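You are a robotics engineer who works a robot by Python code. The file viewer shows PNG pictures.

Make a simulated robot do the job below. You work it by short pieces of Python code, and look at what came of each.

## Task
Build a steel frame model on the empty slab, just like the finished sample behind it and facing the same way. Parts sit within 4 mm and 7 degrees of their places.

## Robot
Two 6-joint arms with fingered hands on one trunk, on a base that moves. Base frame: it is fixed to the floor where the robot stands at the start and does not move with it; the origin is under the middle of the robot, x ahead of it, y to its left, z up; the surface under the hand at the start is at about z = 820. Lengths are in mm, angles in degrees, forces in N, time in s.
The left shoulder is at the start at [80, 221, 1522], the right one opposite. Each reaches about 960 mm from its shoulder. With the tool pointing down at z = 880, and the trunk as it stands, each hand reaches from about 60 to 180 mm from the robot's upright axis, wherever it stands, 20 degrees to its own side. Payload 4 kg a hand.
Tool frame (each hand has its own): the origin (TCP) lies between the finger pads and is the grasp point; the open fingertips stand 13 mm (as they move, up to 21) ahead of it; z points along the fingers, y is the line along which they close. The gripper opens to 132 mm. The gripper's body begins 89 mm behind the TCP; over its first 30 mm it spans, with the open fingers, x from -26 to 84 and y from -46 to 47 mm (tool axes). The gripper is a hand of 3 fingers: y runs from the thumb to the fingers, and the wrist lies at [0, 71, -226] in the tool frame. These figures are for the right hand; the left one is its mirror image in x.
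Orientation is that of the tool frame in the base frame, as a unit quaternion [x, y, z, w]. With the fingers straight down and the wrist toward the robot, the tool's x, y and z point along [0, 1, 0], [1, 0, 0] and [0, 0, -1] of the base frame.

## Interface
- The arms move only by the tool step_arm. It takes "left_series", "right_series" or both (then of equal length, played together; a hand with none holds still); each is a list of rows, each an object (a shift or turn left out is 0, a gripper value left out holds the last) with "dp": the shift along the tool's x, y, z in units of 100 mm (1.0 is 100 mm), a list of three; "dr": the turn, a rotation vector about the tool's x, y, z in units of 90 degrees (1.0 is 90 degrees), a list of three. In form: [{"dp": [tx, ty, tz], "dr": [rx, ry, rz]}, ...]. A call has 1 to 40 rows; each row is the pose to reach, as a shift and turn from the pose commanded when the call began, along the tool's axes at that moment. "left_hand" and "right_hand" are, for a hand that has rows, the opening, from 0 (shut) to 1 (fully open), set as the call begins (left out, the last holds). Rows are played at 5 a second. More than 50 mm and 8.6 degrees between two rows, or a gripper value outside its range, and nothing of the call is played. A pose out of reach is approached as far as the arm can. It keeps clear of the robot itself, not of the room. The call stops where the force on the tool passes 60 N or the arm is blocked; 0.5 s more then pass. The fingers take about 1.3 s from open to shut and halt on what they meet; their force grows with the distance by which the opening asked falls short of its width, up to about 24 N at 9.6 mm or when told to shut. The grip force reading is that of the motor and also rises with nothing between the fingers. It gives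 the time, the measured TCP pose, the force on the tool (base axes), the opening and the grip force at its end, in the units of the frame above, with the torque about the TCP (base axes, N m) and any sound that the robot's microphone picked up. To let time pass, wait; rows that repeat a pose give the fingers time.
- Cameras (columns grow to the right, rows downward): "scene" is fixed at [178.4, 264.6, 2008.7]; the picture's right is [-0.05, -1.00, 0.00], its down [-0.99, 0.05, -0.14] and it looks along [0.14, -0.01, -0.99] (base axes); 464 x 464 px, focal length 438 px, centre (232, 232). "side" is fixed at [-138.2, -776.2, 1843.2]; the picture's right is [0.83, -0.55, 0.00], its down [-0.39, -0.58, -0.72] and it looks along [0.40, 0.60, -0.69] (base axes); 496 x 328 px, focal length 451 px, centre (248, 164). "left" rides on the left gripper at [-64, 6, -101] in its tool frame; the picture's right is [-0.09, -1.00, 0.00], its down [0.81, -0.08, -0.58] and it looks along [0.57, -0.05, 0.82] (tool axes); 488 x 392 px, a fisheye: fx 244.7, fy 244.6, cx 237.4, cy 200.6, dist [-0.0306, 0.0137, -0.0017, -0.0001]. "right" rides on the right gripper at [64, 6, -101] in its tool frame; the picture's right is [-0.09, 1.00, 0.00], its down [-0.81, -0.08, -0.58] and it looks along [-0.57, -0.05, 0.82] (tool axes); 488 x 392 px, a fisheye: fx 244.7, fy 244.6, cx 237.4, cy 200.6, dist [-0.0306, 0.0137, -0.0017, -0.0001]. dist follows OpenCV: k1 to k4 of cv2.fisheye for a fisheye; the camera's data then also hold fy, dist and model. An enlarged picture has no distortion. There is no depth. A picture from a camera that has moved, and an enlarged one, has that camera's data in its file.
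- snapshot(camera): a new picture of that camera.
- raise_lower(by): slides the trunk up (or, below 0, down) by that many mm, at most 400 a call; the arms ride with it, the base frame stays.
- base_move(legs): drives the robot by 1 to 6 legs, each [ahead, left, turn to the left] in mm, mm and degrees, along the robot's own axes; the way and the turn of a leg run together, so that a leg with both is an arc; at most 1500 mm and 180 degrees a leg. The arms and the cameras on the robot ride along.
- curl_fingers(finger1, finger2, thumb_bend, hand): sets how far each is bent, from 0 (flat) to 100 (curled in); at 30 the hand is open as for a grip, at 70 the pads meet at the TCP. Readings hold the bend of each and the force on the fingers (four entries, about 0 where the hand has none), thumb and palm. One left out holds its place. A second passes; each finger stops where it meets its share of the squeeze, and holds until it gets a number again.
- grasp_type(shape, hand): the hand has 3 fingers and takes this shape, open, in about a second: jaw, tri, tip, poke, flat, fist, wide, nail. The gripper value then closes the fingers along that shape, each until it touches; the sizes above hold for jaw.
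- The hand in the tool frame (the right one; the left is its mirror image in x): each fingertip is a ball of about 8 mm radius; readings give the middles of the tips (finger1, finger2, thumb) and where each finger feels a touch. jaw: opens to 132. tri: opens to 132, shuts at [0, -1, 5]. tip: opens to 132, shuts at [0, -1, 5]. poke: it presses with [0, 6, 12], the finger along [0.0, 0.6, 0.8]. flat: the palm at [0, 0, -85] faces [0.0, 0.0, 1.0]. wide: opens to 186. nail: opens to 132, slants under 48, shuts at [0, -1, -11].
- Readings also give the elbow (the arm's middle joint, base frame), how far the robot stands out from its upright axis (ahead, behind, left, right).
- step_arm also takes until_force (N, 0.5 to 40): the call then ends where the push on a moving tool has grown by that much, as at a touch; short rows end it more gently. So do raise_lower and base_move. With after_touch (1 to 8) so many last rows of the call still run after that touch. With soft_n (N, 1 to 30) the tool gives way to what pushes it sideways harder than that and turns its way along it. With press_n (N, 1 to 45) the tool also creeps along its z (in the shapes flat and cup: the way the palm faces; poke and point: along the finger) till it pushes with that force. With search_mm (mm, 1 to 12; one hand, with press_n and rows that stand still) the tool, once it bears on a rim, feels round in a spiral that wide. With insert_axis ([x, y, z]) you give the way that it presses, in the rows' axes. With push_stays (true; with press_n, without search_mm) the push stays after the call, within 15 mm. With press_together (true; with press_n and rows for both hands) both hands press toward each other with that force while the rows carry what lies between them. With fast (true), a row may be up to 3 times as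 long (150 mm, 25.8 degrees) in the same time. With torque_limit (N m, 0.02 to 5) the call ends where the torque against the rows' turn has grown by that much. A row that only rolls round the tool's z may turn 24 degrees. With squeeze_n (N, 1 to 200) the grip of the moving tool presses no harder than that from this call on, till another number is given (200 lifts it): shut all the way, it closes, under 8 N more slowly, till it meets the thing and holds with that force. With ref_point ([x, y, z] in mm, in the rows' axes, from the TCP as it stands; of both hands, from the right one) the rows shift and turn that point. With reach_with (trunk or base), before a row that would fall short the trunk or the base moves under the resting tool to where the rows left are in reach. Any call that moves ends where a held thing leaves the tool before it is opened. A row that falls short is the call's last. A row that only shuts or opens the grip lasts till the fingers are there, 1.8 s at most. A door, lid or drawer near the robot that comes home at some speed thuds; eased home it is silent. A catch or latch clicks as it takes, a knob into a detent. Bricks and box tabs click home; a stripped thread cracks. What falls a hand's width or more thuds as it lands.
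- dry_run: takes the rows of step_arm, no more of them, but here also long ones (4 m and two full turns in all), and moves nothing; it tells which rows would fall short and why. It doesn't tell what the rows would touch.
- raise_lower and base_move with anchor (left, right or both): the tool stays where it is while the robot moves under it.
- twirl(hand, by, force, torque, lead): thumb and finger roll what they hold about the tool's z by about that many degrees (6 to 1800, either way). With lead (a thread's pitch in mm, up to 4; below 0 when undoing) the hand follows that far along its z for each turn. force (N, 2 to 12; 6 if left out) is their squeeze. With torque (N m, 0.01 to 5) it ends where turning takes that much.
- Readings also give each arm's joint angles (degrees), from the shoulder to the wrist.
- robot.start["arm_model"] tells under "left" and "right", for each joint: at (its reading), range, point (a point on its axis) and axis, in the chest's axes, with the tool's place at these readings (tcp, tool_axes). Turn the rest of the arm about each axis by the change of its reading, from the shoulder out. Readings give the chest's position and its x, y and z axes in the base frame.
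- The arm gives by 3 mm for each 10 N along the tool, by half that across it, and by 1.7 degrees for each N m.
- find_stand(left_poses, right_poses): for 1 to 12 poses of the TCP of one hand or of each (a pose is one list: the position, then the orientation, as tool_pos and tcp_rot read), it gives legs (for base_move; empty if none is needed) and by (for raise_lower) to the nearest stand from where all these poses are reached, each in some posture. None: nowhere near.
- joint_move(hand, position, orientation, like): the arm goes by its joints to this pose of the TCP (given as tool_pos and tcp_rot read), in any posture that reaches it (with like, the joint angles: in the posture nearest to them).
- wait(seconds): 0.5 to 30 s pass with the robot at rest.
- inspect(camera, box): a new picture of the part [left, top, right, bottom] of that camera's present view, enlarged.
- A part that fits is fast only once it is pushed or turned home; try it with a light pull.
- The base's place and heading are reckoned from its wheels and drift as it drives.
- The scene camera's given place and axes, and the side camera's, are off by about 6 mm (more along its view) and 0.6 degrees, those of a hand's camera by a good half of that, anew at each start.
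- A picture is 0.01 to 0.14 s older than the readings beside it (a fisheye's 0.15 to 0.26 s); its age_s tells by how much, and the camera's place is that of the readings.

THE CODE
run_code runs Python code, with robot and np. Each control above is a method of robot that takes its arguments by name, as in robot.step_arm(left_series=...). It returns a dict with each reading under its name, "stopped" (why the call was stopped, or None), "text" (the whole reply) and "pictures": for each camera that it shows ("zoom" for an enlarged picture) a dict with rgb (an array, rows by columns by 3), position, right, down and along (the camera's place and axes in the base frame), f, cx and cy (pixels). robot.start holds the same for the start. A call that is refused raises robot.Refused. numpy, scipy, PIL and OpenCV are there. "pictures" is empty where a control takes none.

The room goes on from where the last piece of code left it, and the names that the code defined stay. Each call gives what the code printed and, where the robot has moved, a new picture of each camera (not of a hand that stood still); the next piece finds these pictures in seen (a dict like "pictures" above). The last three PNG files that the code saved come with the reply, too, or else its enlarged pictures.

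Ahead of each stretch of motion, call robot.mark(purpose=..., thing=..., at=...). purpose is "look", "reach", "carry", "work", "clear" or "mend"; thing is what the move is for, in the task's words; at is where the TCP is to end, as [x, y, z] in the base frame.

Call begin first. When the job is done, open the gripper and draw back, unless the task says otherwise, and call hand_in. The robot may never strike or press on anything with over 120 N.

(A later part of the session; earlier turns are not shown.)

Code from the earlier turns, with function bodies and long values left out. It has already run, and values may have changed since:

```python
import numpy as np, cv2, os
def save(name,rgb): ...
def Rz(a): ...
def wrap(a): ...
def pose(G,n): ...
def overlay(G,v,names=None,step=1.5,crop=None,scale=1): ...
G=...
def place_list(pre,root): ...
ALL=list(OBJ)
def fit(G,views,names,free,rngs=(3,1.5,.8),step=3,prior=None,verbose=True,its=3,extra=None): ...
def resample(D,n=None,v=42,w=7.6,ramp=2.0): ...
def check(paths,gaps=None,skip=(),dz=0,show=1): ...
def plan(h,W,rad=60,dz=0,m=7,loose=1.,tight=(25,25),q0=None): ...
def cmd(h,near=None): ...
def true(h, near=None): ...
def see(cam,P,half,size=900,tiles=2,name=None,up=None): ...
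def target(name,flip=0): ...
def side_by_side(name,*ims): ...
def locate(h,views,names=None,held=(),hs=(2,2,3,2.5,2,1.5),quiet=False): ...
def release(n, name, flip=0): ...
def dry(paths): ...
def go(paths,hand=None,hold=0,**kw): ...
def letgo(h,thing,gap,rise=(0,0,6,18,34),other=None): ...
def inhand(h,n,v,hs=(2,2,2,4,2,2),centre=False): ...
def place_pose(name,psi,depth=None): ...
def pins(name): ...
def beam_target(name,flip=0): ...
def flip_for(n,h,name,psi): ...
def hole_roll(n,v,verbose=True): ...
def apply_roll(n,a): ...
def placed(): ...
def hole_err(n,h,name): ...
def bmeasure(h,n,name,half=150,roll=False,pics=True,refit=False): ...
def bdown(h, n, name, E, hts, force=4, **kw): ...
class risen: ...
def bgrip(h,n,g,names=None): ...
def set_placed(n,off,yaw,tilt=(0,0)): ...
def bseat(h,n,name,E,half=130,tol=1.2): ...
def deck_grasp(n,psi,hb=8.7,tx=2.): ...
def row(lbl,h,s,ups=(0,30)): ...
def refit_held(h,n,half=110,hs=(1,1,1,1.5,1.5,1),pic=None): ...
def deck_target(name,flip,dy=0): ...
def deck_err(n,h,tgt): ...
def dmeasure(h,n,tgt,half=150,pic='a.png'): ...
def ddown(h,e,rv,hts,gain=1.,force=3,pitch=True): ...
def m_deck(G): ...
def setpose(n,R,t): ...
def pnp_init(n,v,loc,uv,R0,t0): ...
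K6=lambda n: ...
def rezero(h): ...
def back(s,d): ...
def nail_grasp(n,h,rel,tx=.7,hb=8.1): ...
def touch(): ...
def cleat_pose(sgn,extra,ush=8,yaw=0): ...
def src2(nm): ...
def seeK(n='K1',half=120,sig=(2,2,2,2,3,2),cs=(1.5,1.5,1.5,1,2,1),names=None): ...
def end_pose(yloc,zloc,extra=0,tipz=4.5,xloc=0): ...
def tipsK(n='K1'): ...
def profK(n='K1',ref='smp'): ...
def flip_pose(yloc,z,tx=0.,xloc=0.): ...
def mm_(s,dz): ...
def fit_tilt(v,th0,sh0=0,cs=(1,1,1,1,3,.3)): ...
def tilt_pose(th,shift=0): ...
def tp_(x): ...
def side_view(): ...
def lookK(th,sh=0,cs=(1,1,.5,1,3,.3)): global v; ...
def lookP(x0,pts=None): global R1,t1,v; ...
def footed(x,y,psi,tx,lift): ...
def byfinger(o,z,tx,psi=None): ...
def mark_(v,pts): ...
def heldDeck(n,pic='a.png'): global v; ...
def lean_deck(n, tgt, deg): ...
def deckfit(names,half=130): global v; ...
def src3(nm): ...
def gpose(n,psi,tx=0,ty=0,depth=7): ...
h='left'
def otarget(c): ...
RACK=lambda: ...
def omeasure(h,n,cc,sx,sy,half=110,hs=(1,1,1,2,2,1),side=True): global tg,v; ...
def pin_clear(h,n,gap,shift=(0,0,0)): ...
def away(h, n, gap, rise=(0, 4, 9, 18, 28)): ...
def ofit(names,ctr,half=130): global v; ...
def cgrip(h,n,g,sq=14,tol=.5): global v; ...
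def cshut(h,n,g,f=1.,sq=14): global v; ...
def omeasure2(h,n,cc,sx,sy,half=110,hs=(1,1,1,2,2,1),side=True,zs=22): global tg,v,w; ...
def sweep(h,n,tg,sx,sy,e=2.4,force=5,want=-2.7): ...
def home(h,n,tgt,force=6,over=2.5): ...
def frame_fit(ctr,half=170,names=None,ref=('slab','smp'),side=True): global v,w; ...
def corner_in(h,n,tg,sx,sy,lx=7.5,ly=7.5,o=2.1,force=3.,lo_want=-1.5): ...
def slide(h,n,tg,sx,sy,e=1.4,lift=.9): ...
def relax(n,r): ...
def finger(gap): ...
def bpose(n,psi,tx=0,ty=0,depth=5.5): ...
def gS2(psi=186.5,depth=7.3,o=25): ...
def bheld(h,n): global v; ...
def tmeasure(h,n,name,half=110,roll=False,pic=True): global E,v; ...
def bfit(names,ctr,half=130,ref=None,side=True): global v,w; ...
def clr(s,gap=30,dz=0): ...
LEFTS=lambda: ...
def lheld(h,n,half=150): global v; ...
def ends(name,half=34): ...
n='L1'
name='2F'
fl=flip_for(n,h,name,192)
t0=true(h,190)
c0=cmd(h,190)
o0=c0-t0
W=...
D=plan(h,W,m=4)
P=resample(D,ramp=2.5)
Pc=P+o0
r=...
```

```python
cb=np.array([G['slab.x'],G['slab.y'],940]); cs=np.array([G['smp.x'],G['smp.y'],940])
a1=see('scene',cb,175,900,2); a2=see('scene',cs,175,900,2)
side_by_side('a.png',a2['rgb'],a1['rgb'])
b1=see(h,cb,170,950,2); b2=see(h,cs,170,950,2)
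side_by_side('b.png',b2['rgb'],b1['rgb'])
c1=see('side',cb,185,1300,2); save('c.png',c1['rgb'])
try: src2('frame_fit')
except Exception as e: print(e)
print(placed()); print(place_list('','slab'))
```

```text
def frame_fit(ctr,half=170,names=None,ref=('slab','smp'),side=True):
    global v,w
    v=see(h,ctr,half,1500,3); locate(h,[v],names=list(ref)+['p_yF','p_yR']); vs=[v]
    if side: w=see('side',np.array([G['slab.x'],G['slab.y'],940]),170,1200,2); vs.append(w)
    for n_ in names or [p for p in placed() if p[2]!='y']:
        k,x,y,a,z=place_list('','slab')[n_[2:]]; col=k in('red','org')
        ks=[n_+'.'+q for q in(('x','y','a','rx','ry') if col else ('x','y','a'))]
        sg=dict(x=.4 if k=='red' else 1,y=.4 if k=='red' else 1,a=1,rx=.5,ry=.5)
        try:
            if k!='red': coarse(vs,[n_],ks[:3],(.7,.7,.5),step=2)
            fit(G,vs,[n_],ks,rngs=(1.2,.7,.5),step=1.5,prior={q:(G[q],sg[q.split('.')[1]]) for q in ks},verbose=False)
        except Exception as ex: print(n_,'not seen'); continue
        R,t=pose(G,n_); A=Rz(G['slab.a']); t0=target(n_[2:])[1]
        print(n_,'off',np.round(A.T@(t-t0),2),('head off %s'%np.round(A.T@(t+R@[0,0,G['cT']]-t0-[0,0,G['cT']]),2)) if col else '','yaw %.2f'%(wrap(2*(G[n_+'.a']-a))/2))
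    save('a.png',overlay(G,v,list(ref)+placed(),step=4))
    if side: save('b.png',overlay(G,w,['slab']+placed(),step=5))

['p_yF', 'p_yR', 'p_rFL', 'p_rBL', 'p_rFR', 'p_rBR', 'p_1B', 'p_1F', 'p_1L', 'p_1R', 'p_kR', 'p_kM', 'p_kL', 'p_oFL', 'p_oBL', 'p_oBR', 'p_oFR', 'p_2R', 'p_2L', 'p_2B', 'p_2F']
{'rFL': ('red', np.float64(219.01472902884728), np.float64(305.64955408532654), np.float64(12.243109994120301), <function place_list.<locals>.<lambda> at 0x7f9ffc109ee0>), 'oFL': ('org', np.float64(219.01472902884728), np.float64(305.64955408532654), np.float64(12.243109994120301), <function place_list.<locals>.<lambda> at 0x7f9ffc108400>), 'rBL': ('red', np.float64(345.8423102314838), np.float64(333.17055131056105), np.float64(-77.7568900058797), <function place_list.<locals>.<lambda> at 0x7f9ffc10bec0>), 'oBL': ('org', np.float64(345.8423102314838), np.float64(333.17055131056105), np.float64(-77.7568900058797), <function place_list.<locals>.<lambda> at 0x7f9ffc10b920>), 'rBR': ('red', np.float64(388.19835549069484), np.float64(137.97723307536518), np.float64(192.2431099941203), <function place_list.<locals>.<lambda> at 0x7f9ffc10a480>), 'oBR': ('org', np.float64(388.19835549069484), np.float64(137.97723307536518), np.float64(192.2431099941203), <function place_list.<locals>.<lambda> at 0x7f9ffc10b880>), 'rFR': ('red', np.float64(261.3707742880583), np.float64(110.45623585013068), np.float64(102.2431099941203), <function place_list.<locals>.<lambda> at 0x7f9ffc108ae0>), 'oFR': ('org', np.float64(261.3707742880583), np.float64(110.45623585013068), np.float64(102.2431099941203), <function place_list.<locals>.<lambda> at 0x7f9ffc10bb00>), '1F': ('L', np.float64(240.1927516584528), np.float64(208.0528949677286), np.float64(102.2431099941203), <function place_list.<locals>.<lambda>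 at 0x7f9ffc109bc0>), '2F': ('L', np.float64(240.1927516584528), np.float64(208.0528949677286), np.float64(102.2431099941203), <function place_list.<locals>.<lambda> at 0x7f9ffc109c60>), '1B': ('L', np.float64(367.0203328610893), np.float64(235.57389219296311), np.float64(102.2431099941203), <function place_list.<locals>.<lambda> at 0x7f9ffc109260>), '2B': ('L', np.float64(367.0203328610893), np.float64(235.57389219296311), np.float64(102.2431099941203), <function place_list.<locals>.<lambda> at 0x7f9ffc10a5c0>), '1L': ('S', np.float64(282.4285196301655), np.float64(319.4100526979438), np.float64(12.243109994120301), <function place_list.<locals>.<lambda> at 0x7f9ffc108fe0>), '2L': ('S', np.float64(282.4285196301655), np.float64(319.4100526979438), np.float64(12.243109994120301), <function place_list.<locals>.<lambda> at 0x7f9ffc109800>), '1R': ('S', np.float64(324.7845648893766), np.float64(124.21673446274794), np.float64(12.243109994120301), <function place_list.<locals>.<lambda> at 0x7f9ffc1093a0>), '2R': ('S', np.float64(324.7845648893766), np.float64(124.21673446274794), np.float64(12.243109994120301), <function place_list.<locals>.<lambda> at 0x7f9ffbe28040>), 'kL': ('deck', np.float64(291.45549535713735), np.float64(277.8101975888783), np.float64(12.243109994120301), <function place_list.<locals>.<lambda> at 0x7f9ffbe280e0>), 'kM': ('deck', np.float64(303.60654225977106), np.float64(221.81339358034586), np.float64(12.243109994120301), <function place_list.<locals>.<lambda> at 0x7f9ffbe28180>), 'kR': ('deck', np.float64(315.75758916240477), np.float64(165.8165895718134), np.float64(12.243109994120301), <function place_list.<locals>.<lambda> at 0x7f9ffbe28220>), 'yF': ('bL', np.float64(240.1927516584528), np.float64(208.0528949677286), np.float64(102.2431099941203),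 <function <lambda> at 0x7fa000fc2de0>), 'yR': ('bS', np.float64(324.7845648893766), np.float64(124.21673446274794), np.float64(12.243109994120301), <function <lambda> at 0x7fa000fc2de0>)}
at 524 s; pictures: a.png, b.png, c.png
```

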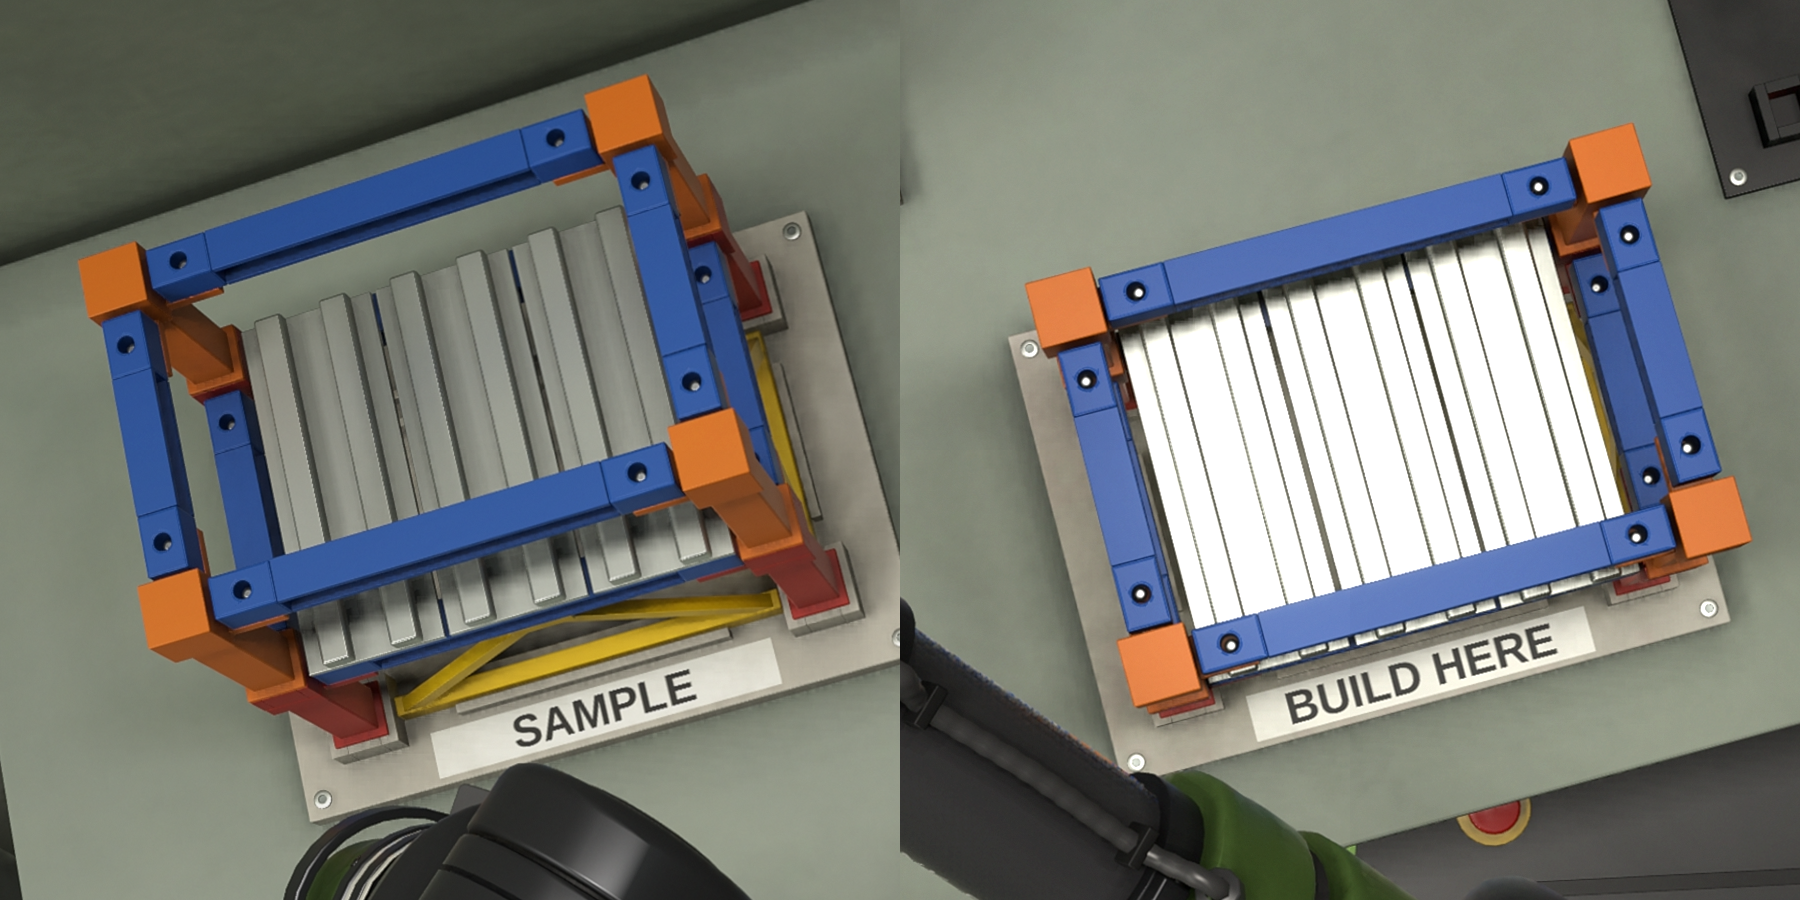

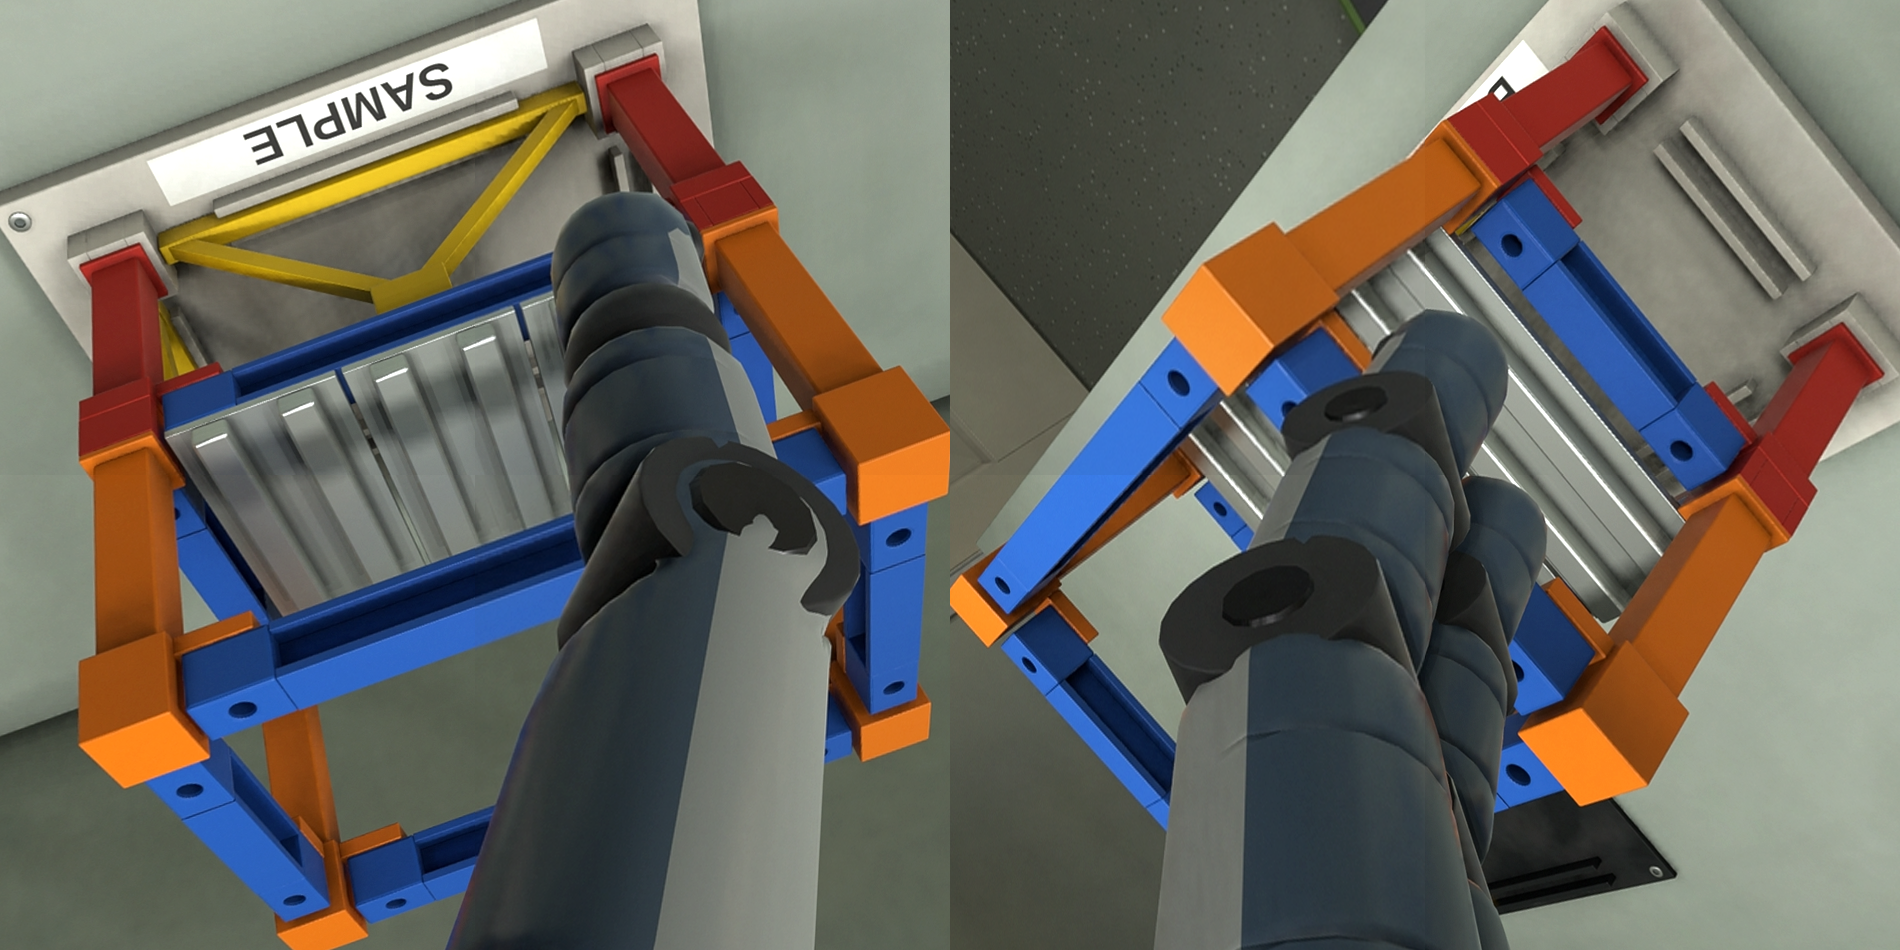

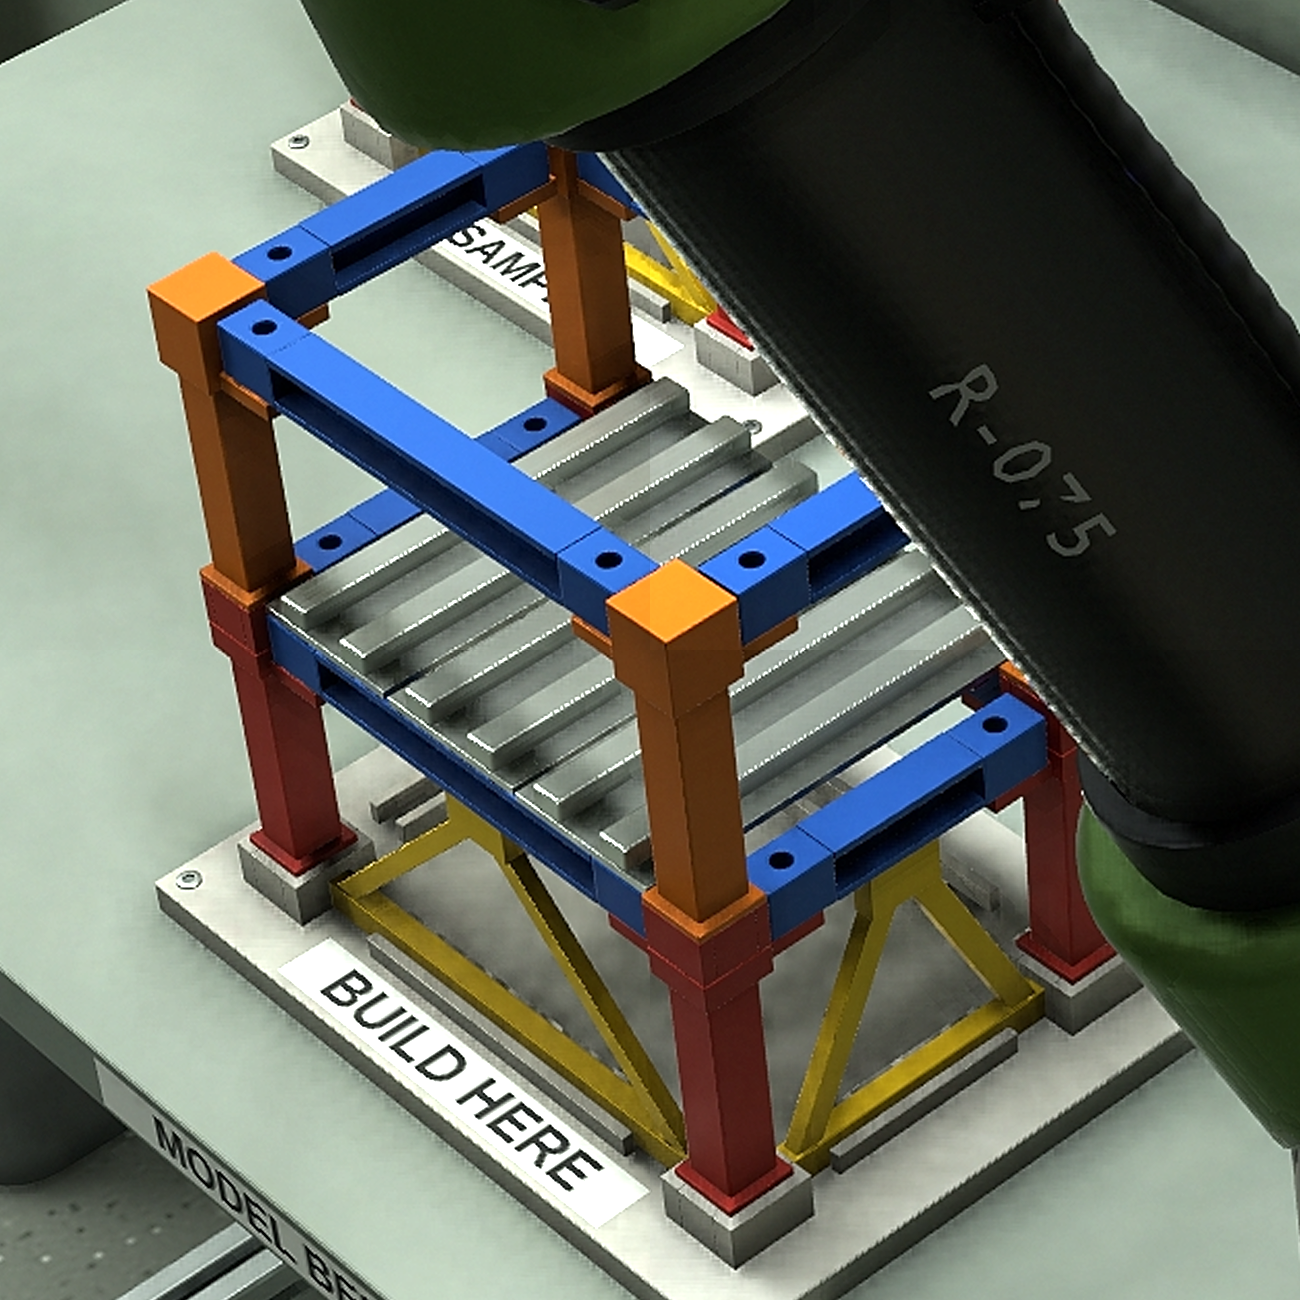

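```python
v=see(h,(cb+cs)/2+[0,0,-30],330,1800,4); locate(h,[v],names=['slab','smp']+[x for x in ALL if x.startswith('s_')])
vh=see(h,cb,170,1300,3); vs_=see('scene',cb,175,1200,2); vd=see('side',cb,185,1300,2); vs=[vh,vs_,vd]
A=Rz(G['slab.a']); PL=place_list('','slab')
for n_ in placed():
    k,x,y,a,z=PL[n_[2:]]; col=k in('red','org')
    qs=('x','y','a','z','rx','ry') if col else ('x','y','a','z')
    ks=[n_+'.'+q for q in qs if n_+'.'+q in G]
    sg=dict(x=1.5,y=1.5,a=1,z=1.5,rx=.7,ry=.7)
    try: fit(G,vs,[n_],ks,rngs=(1.5,.9,.6),step=1.5,prior={q:(G[q],sg[q.split('.')[1]]) for q in ks},verbose=False)
    except Exception as ex: print(n_,'not seen',ex); continue
    R,t=pose(G,n_); t0=target(n_[2:])[1]
    print(n_,'off',np.round(A.T@(t-t0),1),('head %s'%np.round(A.T@(t+R@[0,0,G['cT']]-t0-[0,0,G['cT']]),1)) if col else '','yaw %.1f'%(wrap(2*(G[n_+'.a']-a))/2),'tilt %.1f'%np.degrees(np.arccos(min(1,abs(R[2,2])))))
save('a.png',overlay(G,vs_,['slab']+placed(),step=4)); save('b.png',overlay(G,v,['slab','smp']+placed()+[x for x in ALL if x.startswith('s_')],step=5))
```

```text
fit n 4808 median |e| mm 0.263
left true [ 268.38  487.15 1123.59 -110.2     4.42   -0.02] corr [-0.32 -2.07 -1.42 -0.12 -0.3  -0.14] read-true [-0.48  1.05  1.11] cmd-true [ 4.91  0.46  1.23  0.07 -0.48 -0.22]
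p_yF off [ 1.1  1.3 -0.6]  yaw 0.3 tilt 0.1
p_yR off [ 0.9 -0.6  0.3]  yaw 0.1 tilt 0.1
p_rFL off [-0.2  0.2  0.3] head [-0.6 -0.5  0.3] yaw -0.1 tilt 0.4
p_rBL off [-0.5 -0.9 -2.1] head [ 0.1 -2.1 -2.1] yaw 0.9 tilt 0.7
p_rFR off [-0.2  0.6  0.5] head [-0.4 -0.1  0.5] yaw -0.6 tilt 0.4
p_rBR off [ 0.3 -0.8  0.2] head [-1.9 -0.8  0.1] yaw 1.0 tilt 1.2
p_1B off [-0.5 -0.5  0. ]  yaw 0.7 tilt 0.4
p_1F off [0.1 0.1 0.1]  yaw 0.1 tilt 0.2
p_1L off [-0.5 -1.1 -0.6]  yaw -0.1 tilt 0.0
p_1R off [ 0.5 -0.8  0.9]  yaw -0.6 tilt 0.2
p_kR off [-0.3 -0.2  0.4]  yaw 0.1 tilt 0.0
p_kM off [ 0.2 -0.1  0.5]  yaw 0.0 tilt 0.0
p_kL off [0.7 0.9 0.4]  yaw -0.3 tilt 0.0
p_oFL off [-0.6 -0.  -0.1] head [-0.5 -0.1 -0.1] yaw 0.8 tilt 0.1
p_oBL off [-1.  -0.3 -0.6] head [-1.3 -0.2 -0.6] yaw 1.1 tilt 0.2
p_oBR off [ 0.5 -0.   0.9] head [ 0.5 -0.1  0.9] yaw 0.6 tilt 0.0
p_oFR off [-0.5  0.  -0.1] head [-0.4  0.1 -0.1] yaw -0.9 tilt 0.1
p_2R off [ 0.1 -0.6 -0.2]  yaw 0.5 tilt 0.0
p_2L off [-1.2 -0.8  0.4]  yaw -0.2 tilt 0.6
p_2B off [-0.6  0.4  0. ]  yaw 0.1 tilt 0.4
p_2F off [ 0.5 -0.1  0.9]  yaw 0.0 tilt 0.1
at 524 s; pictures: a.png, b.png
```

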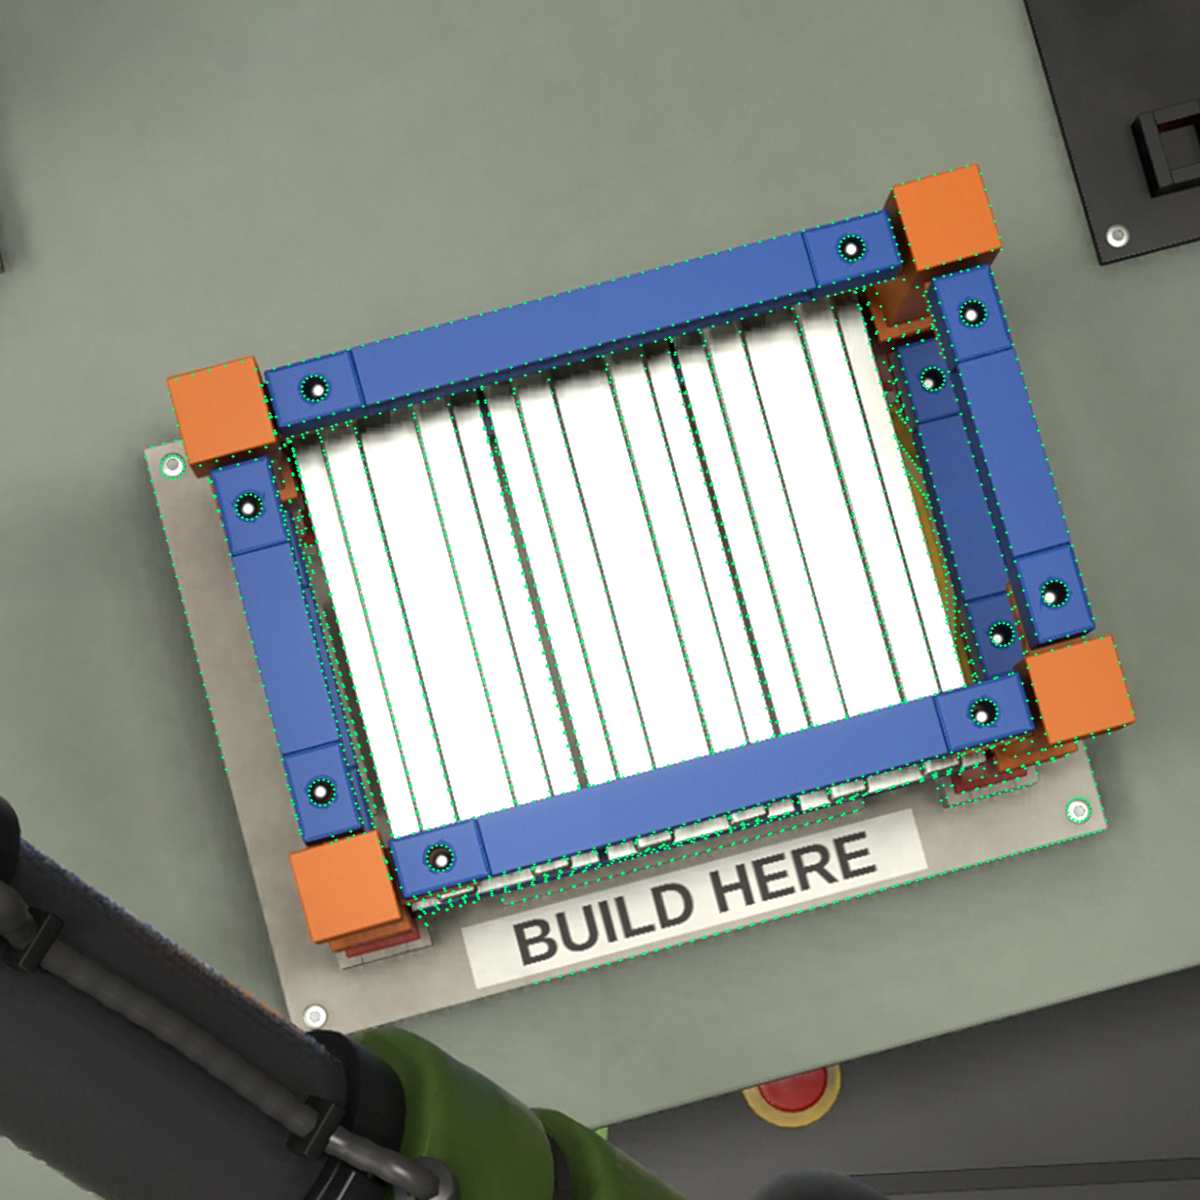

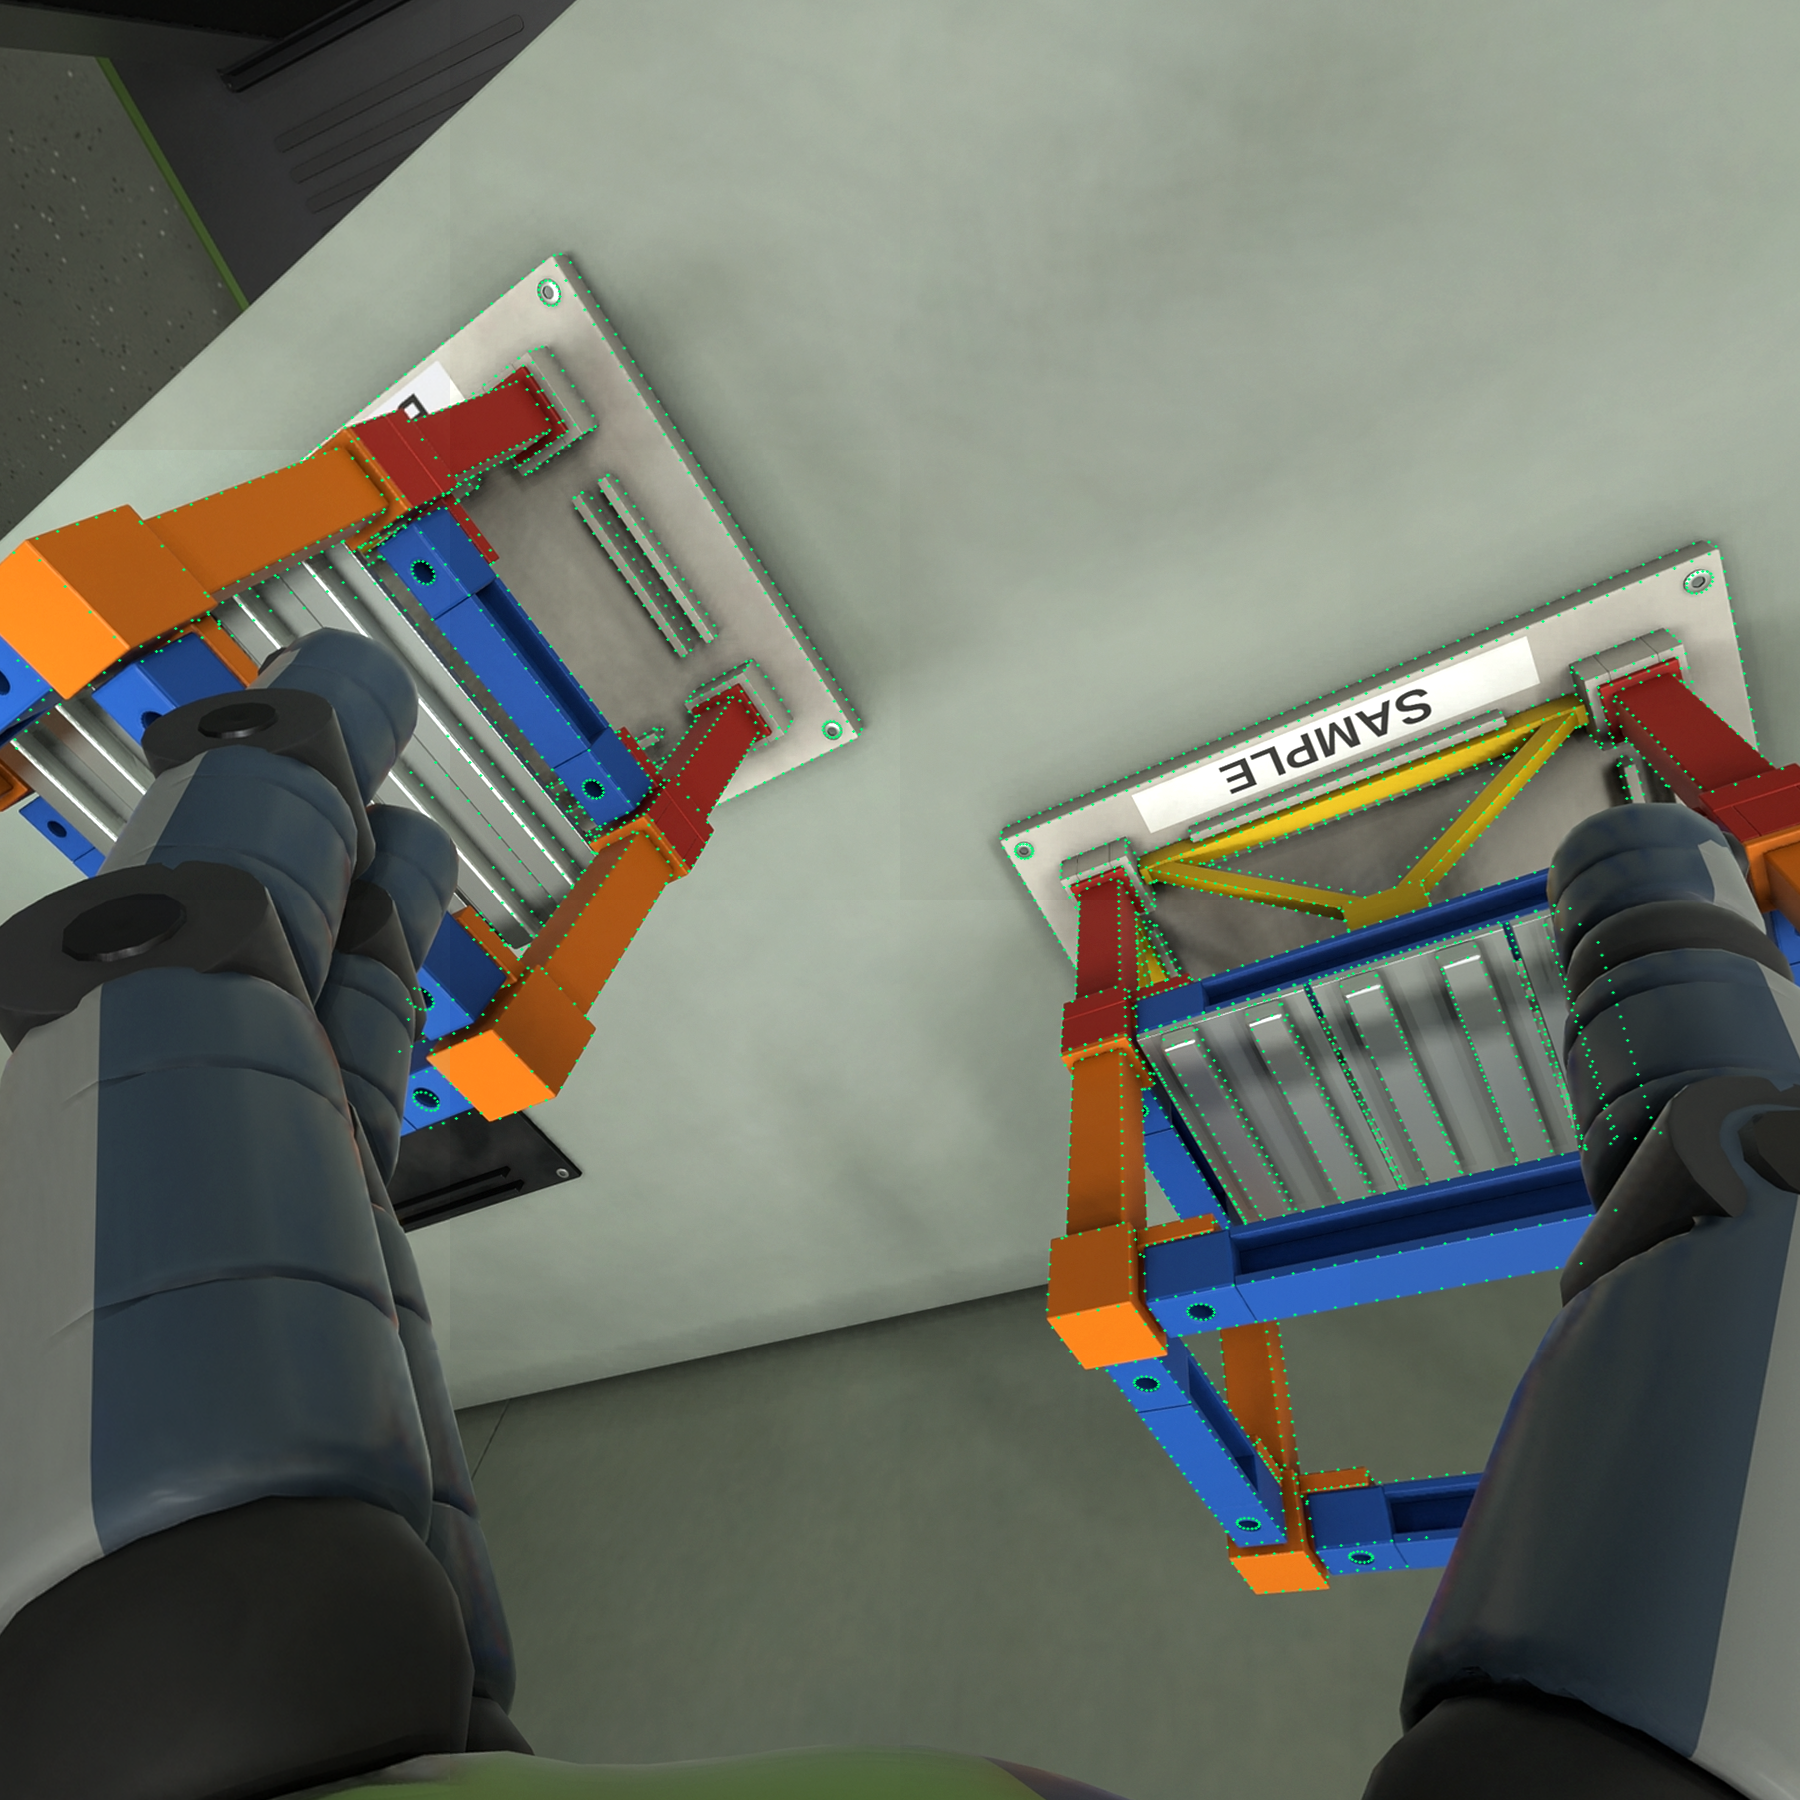

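Request:
hand_in()

```text
Handed in.
```

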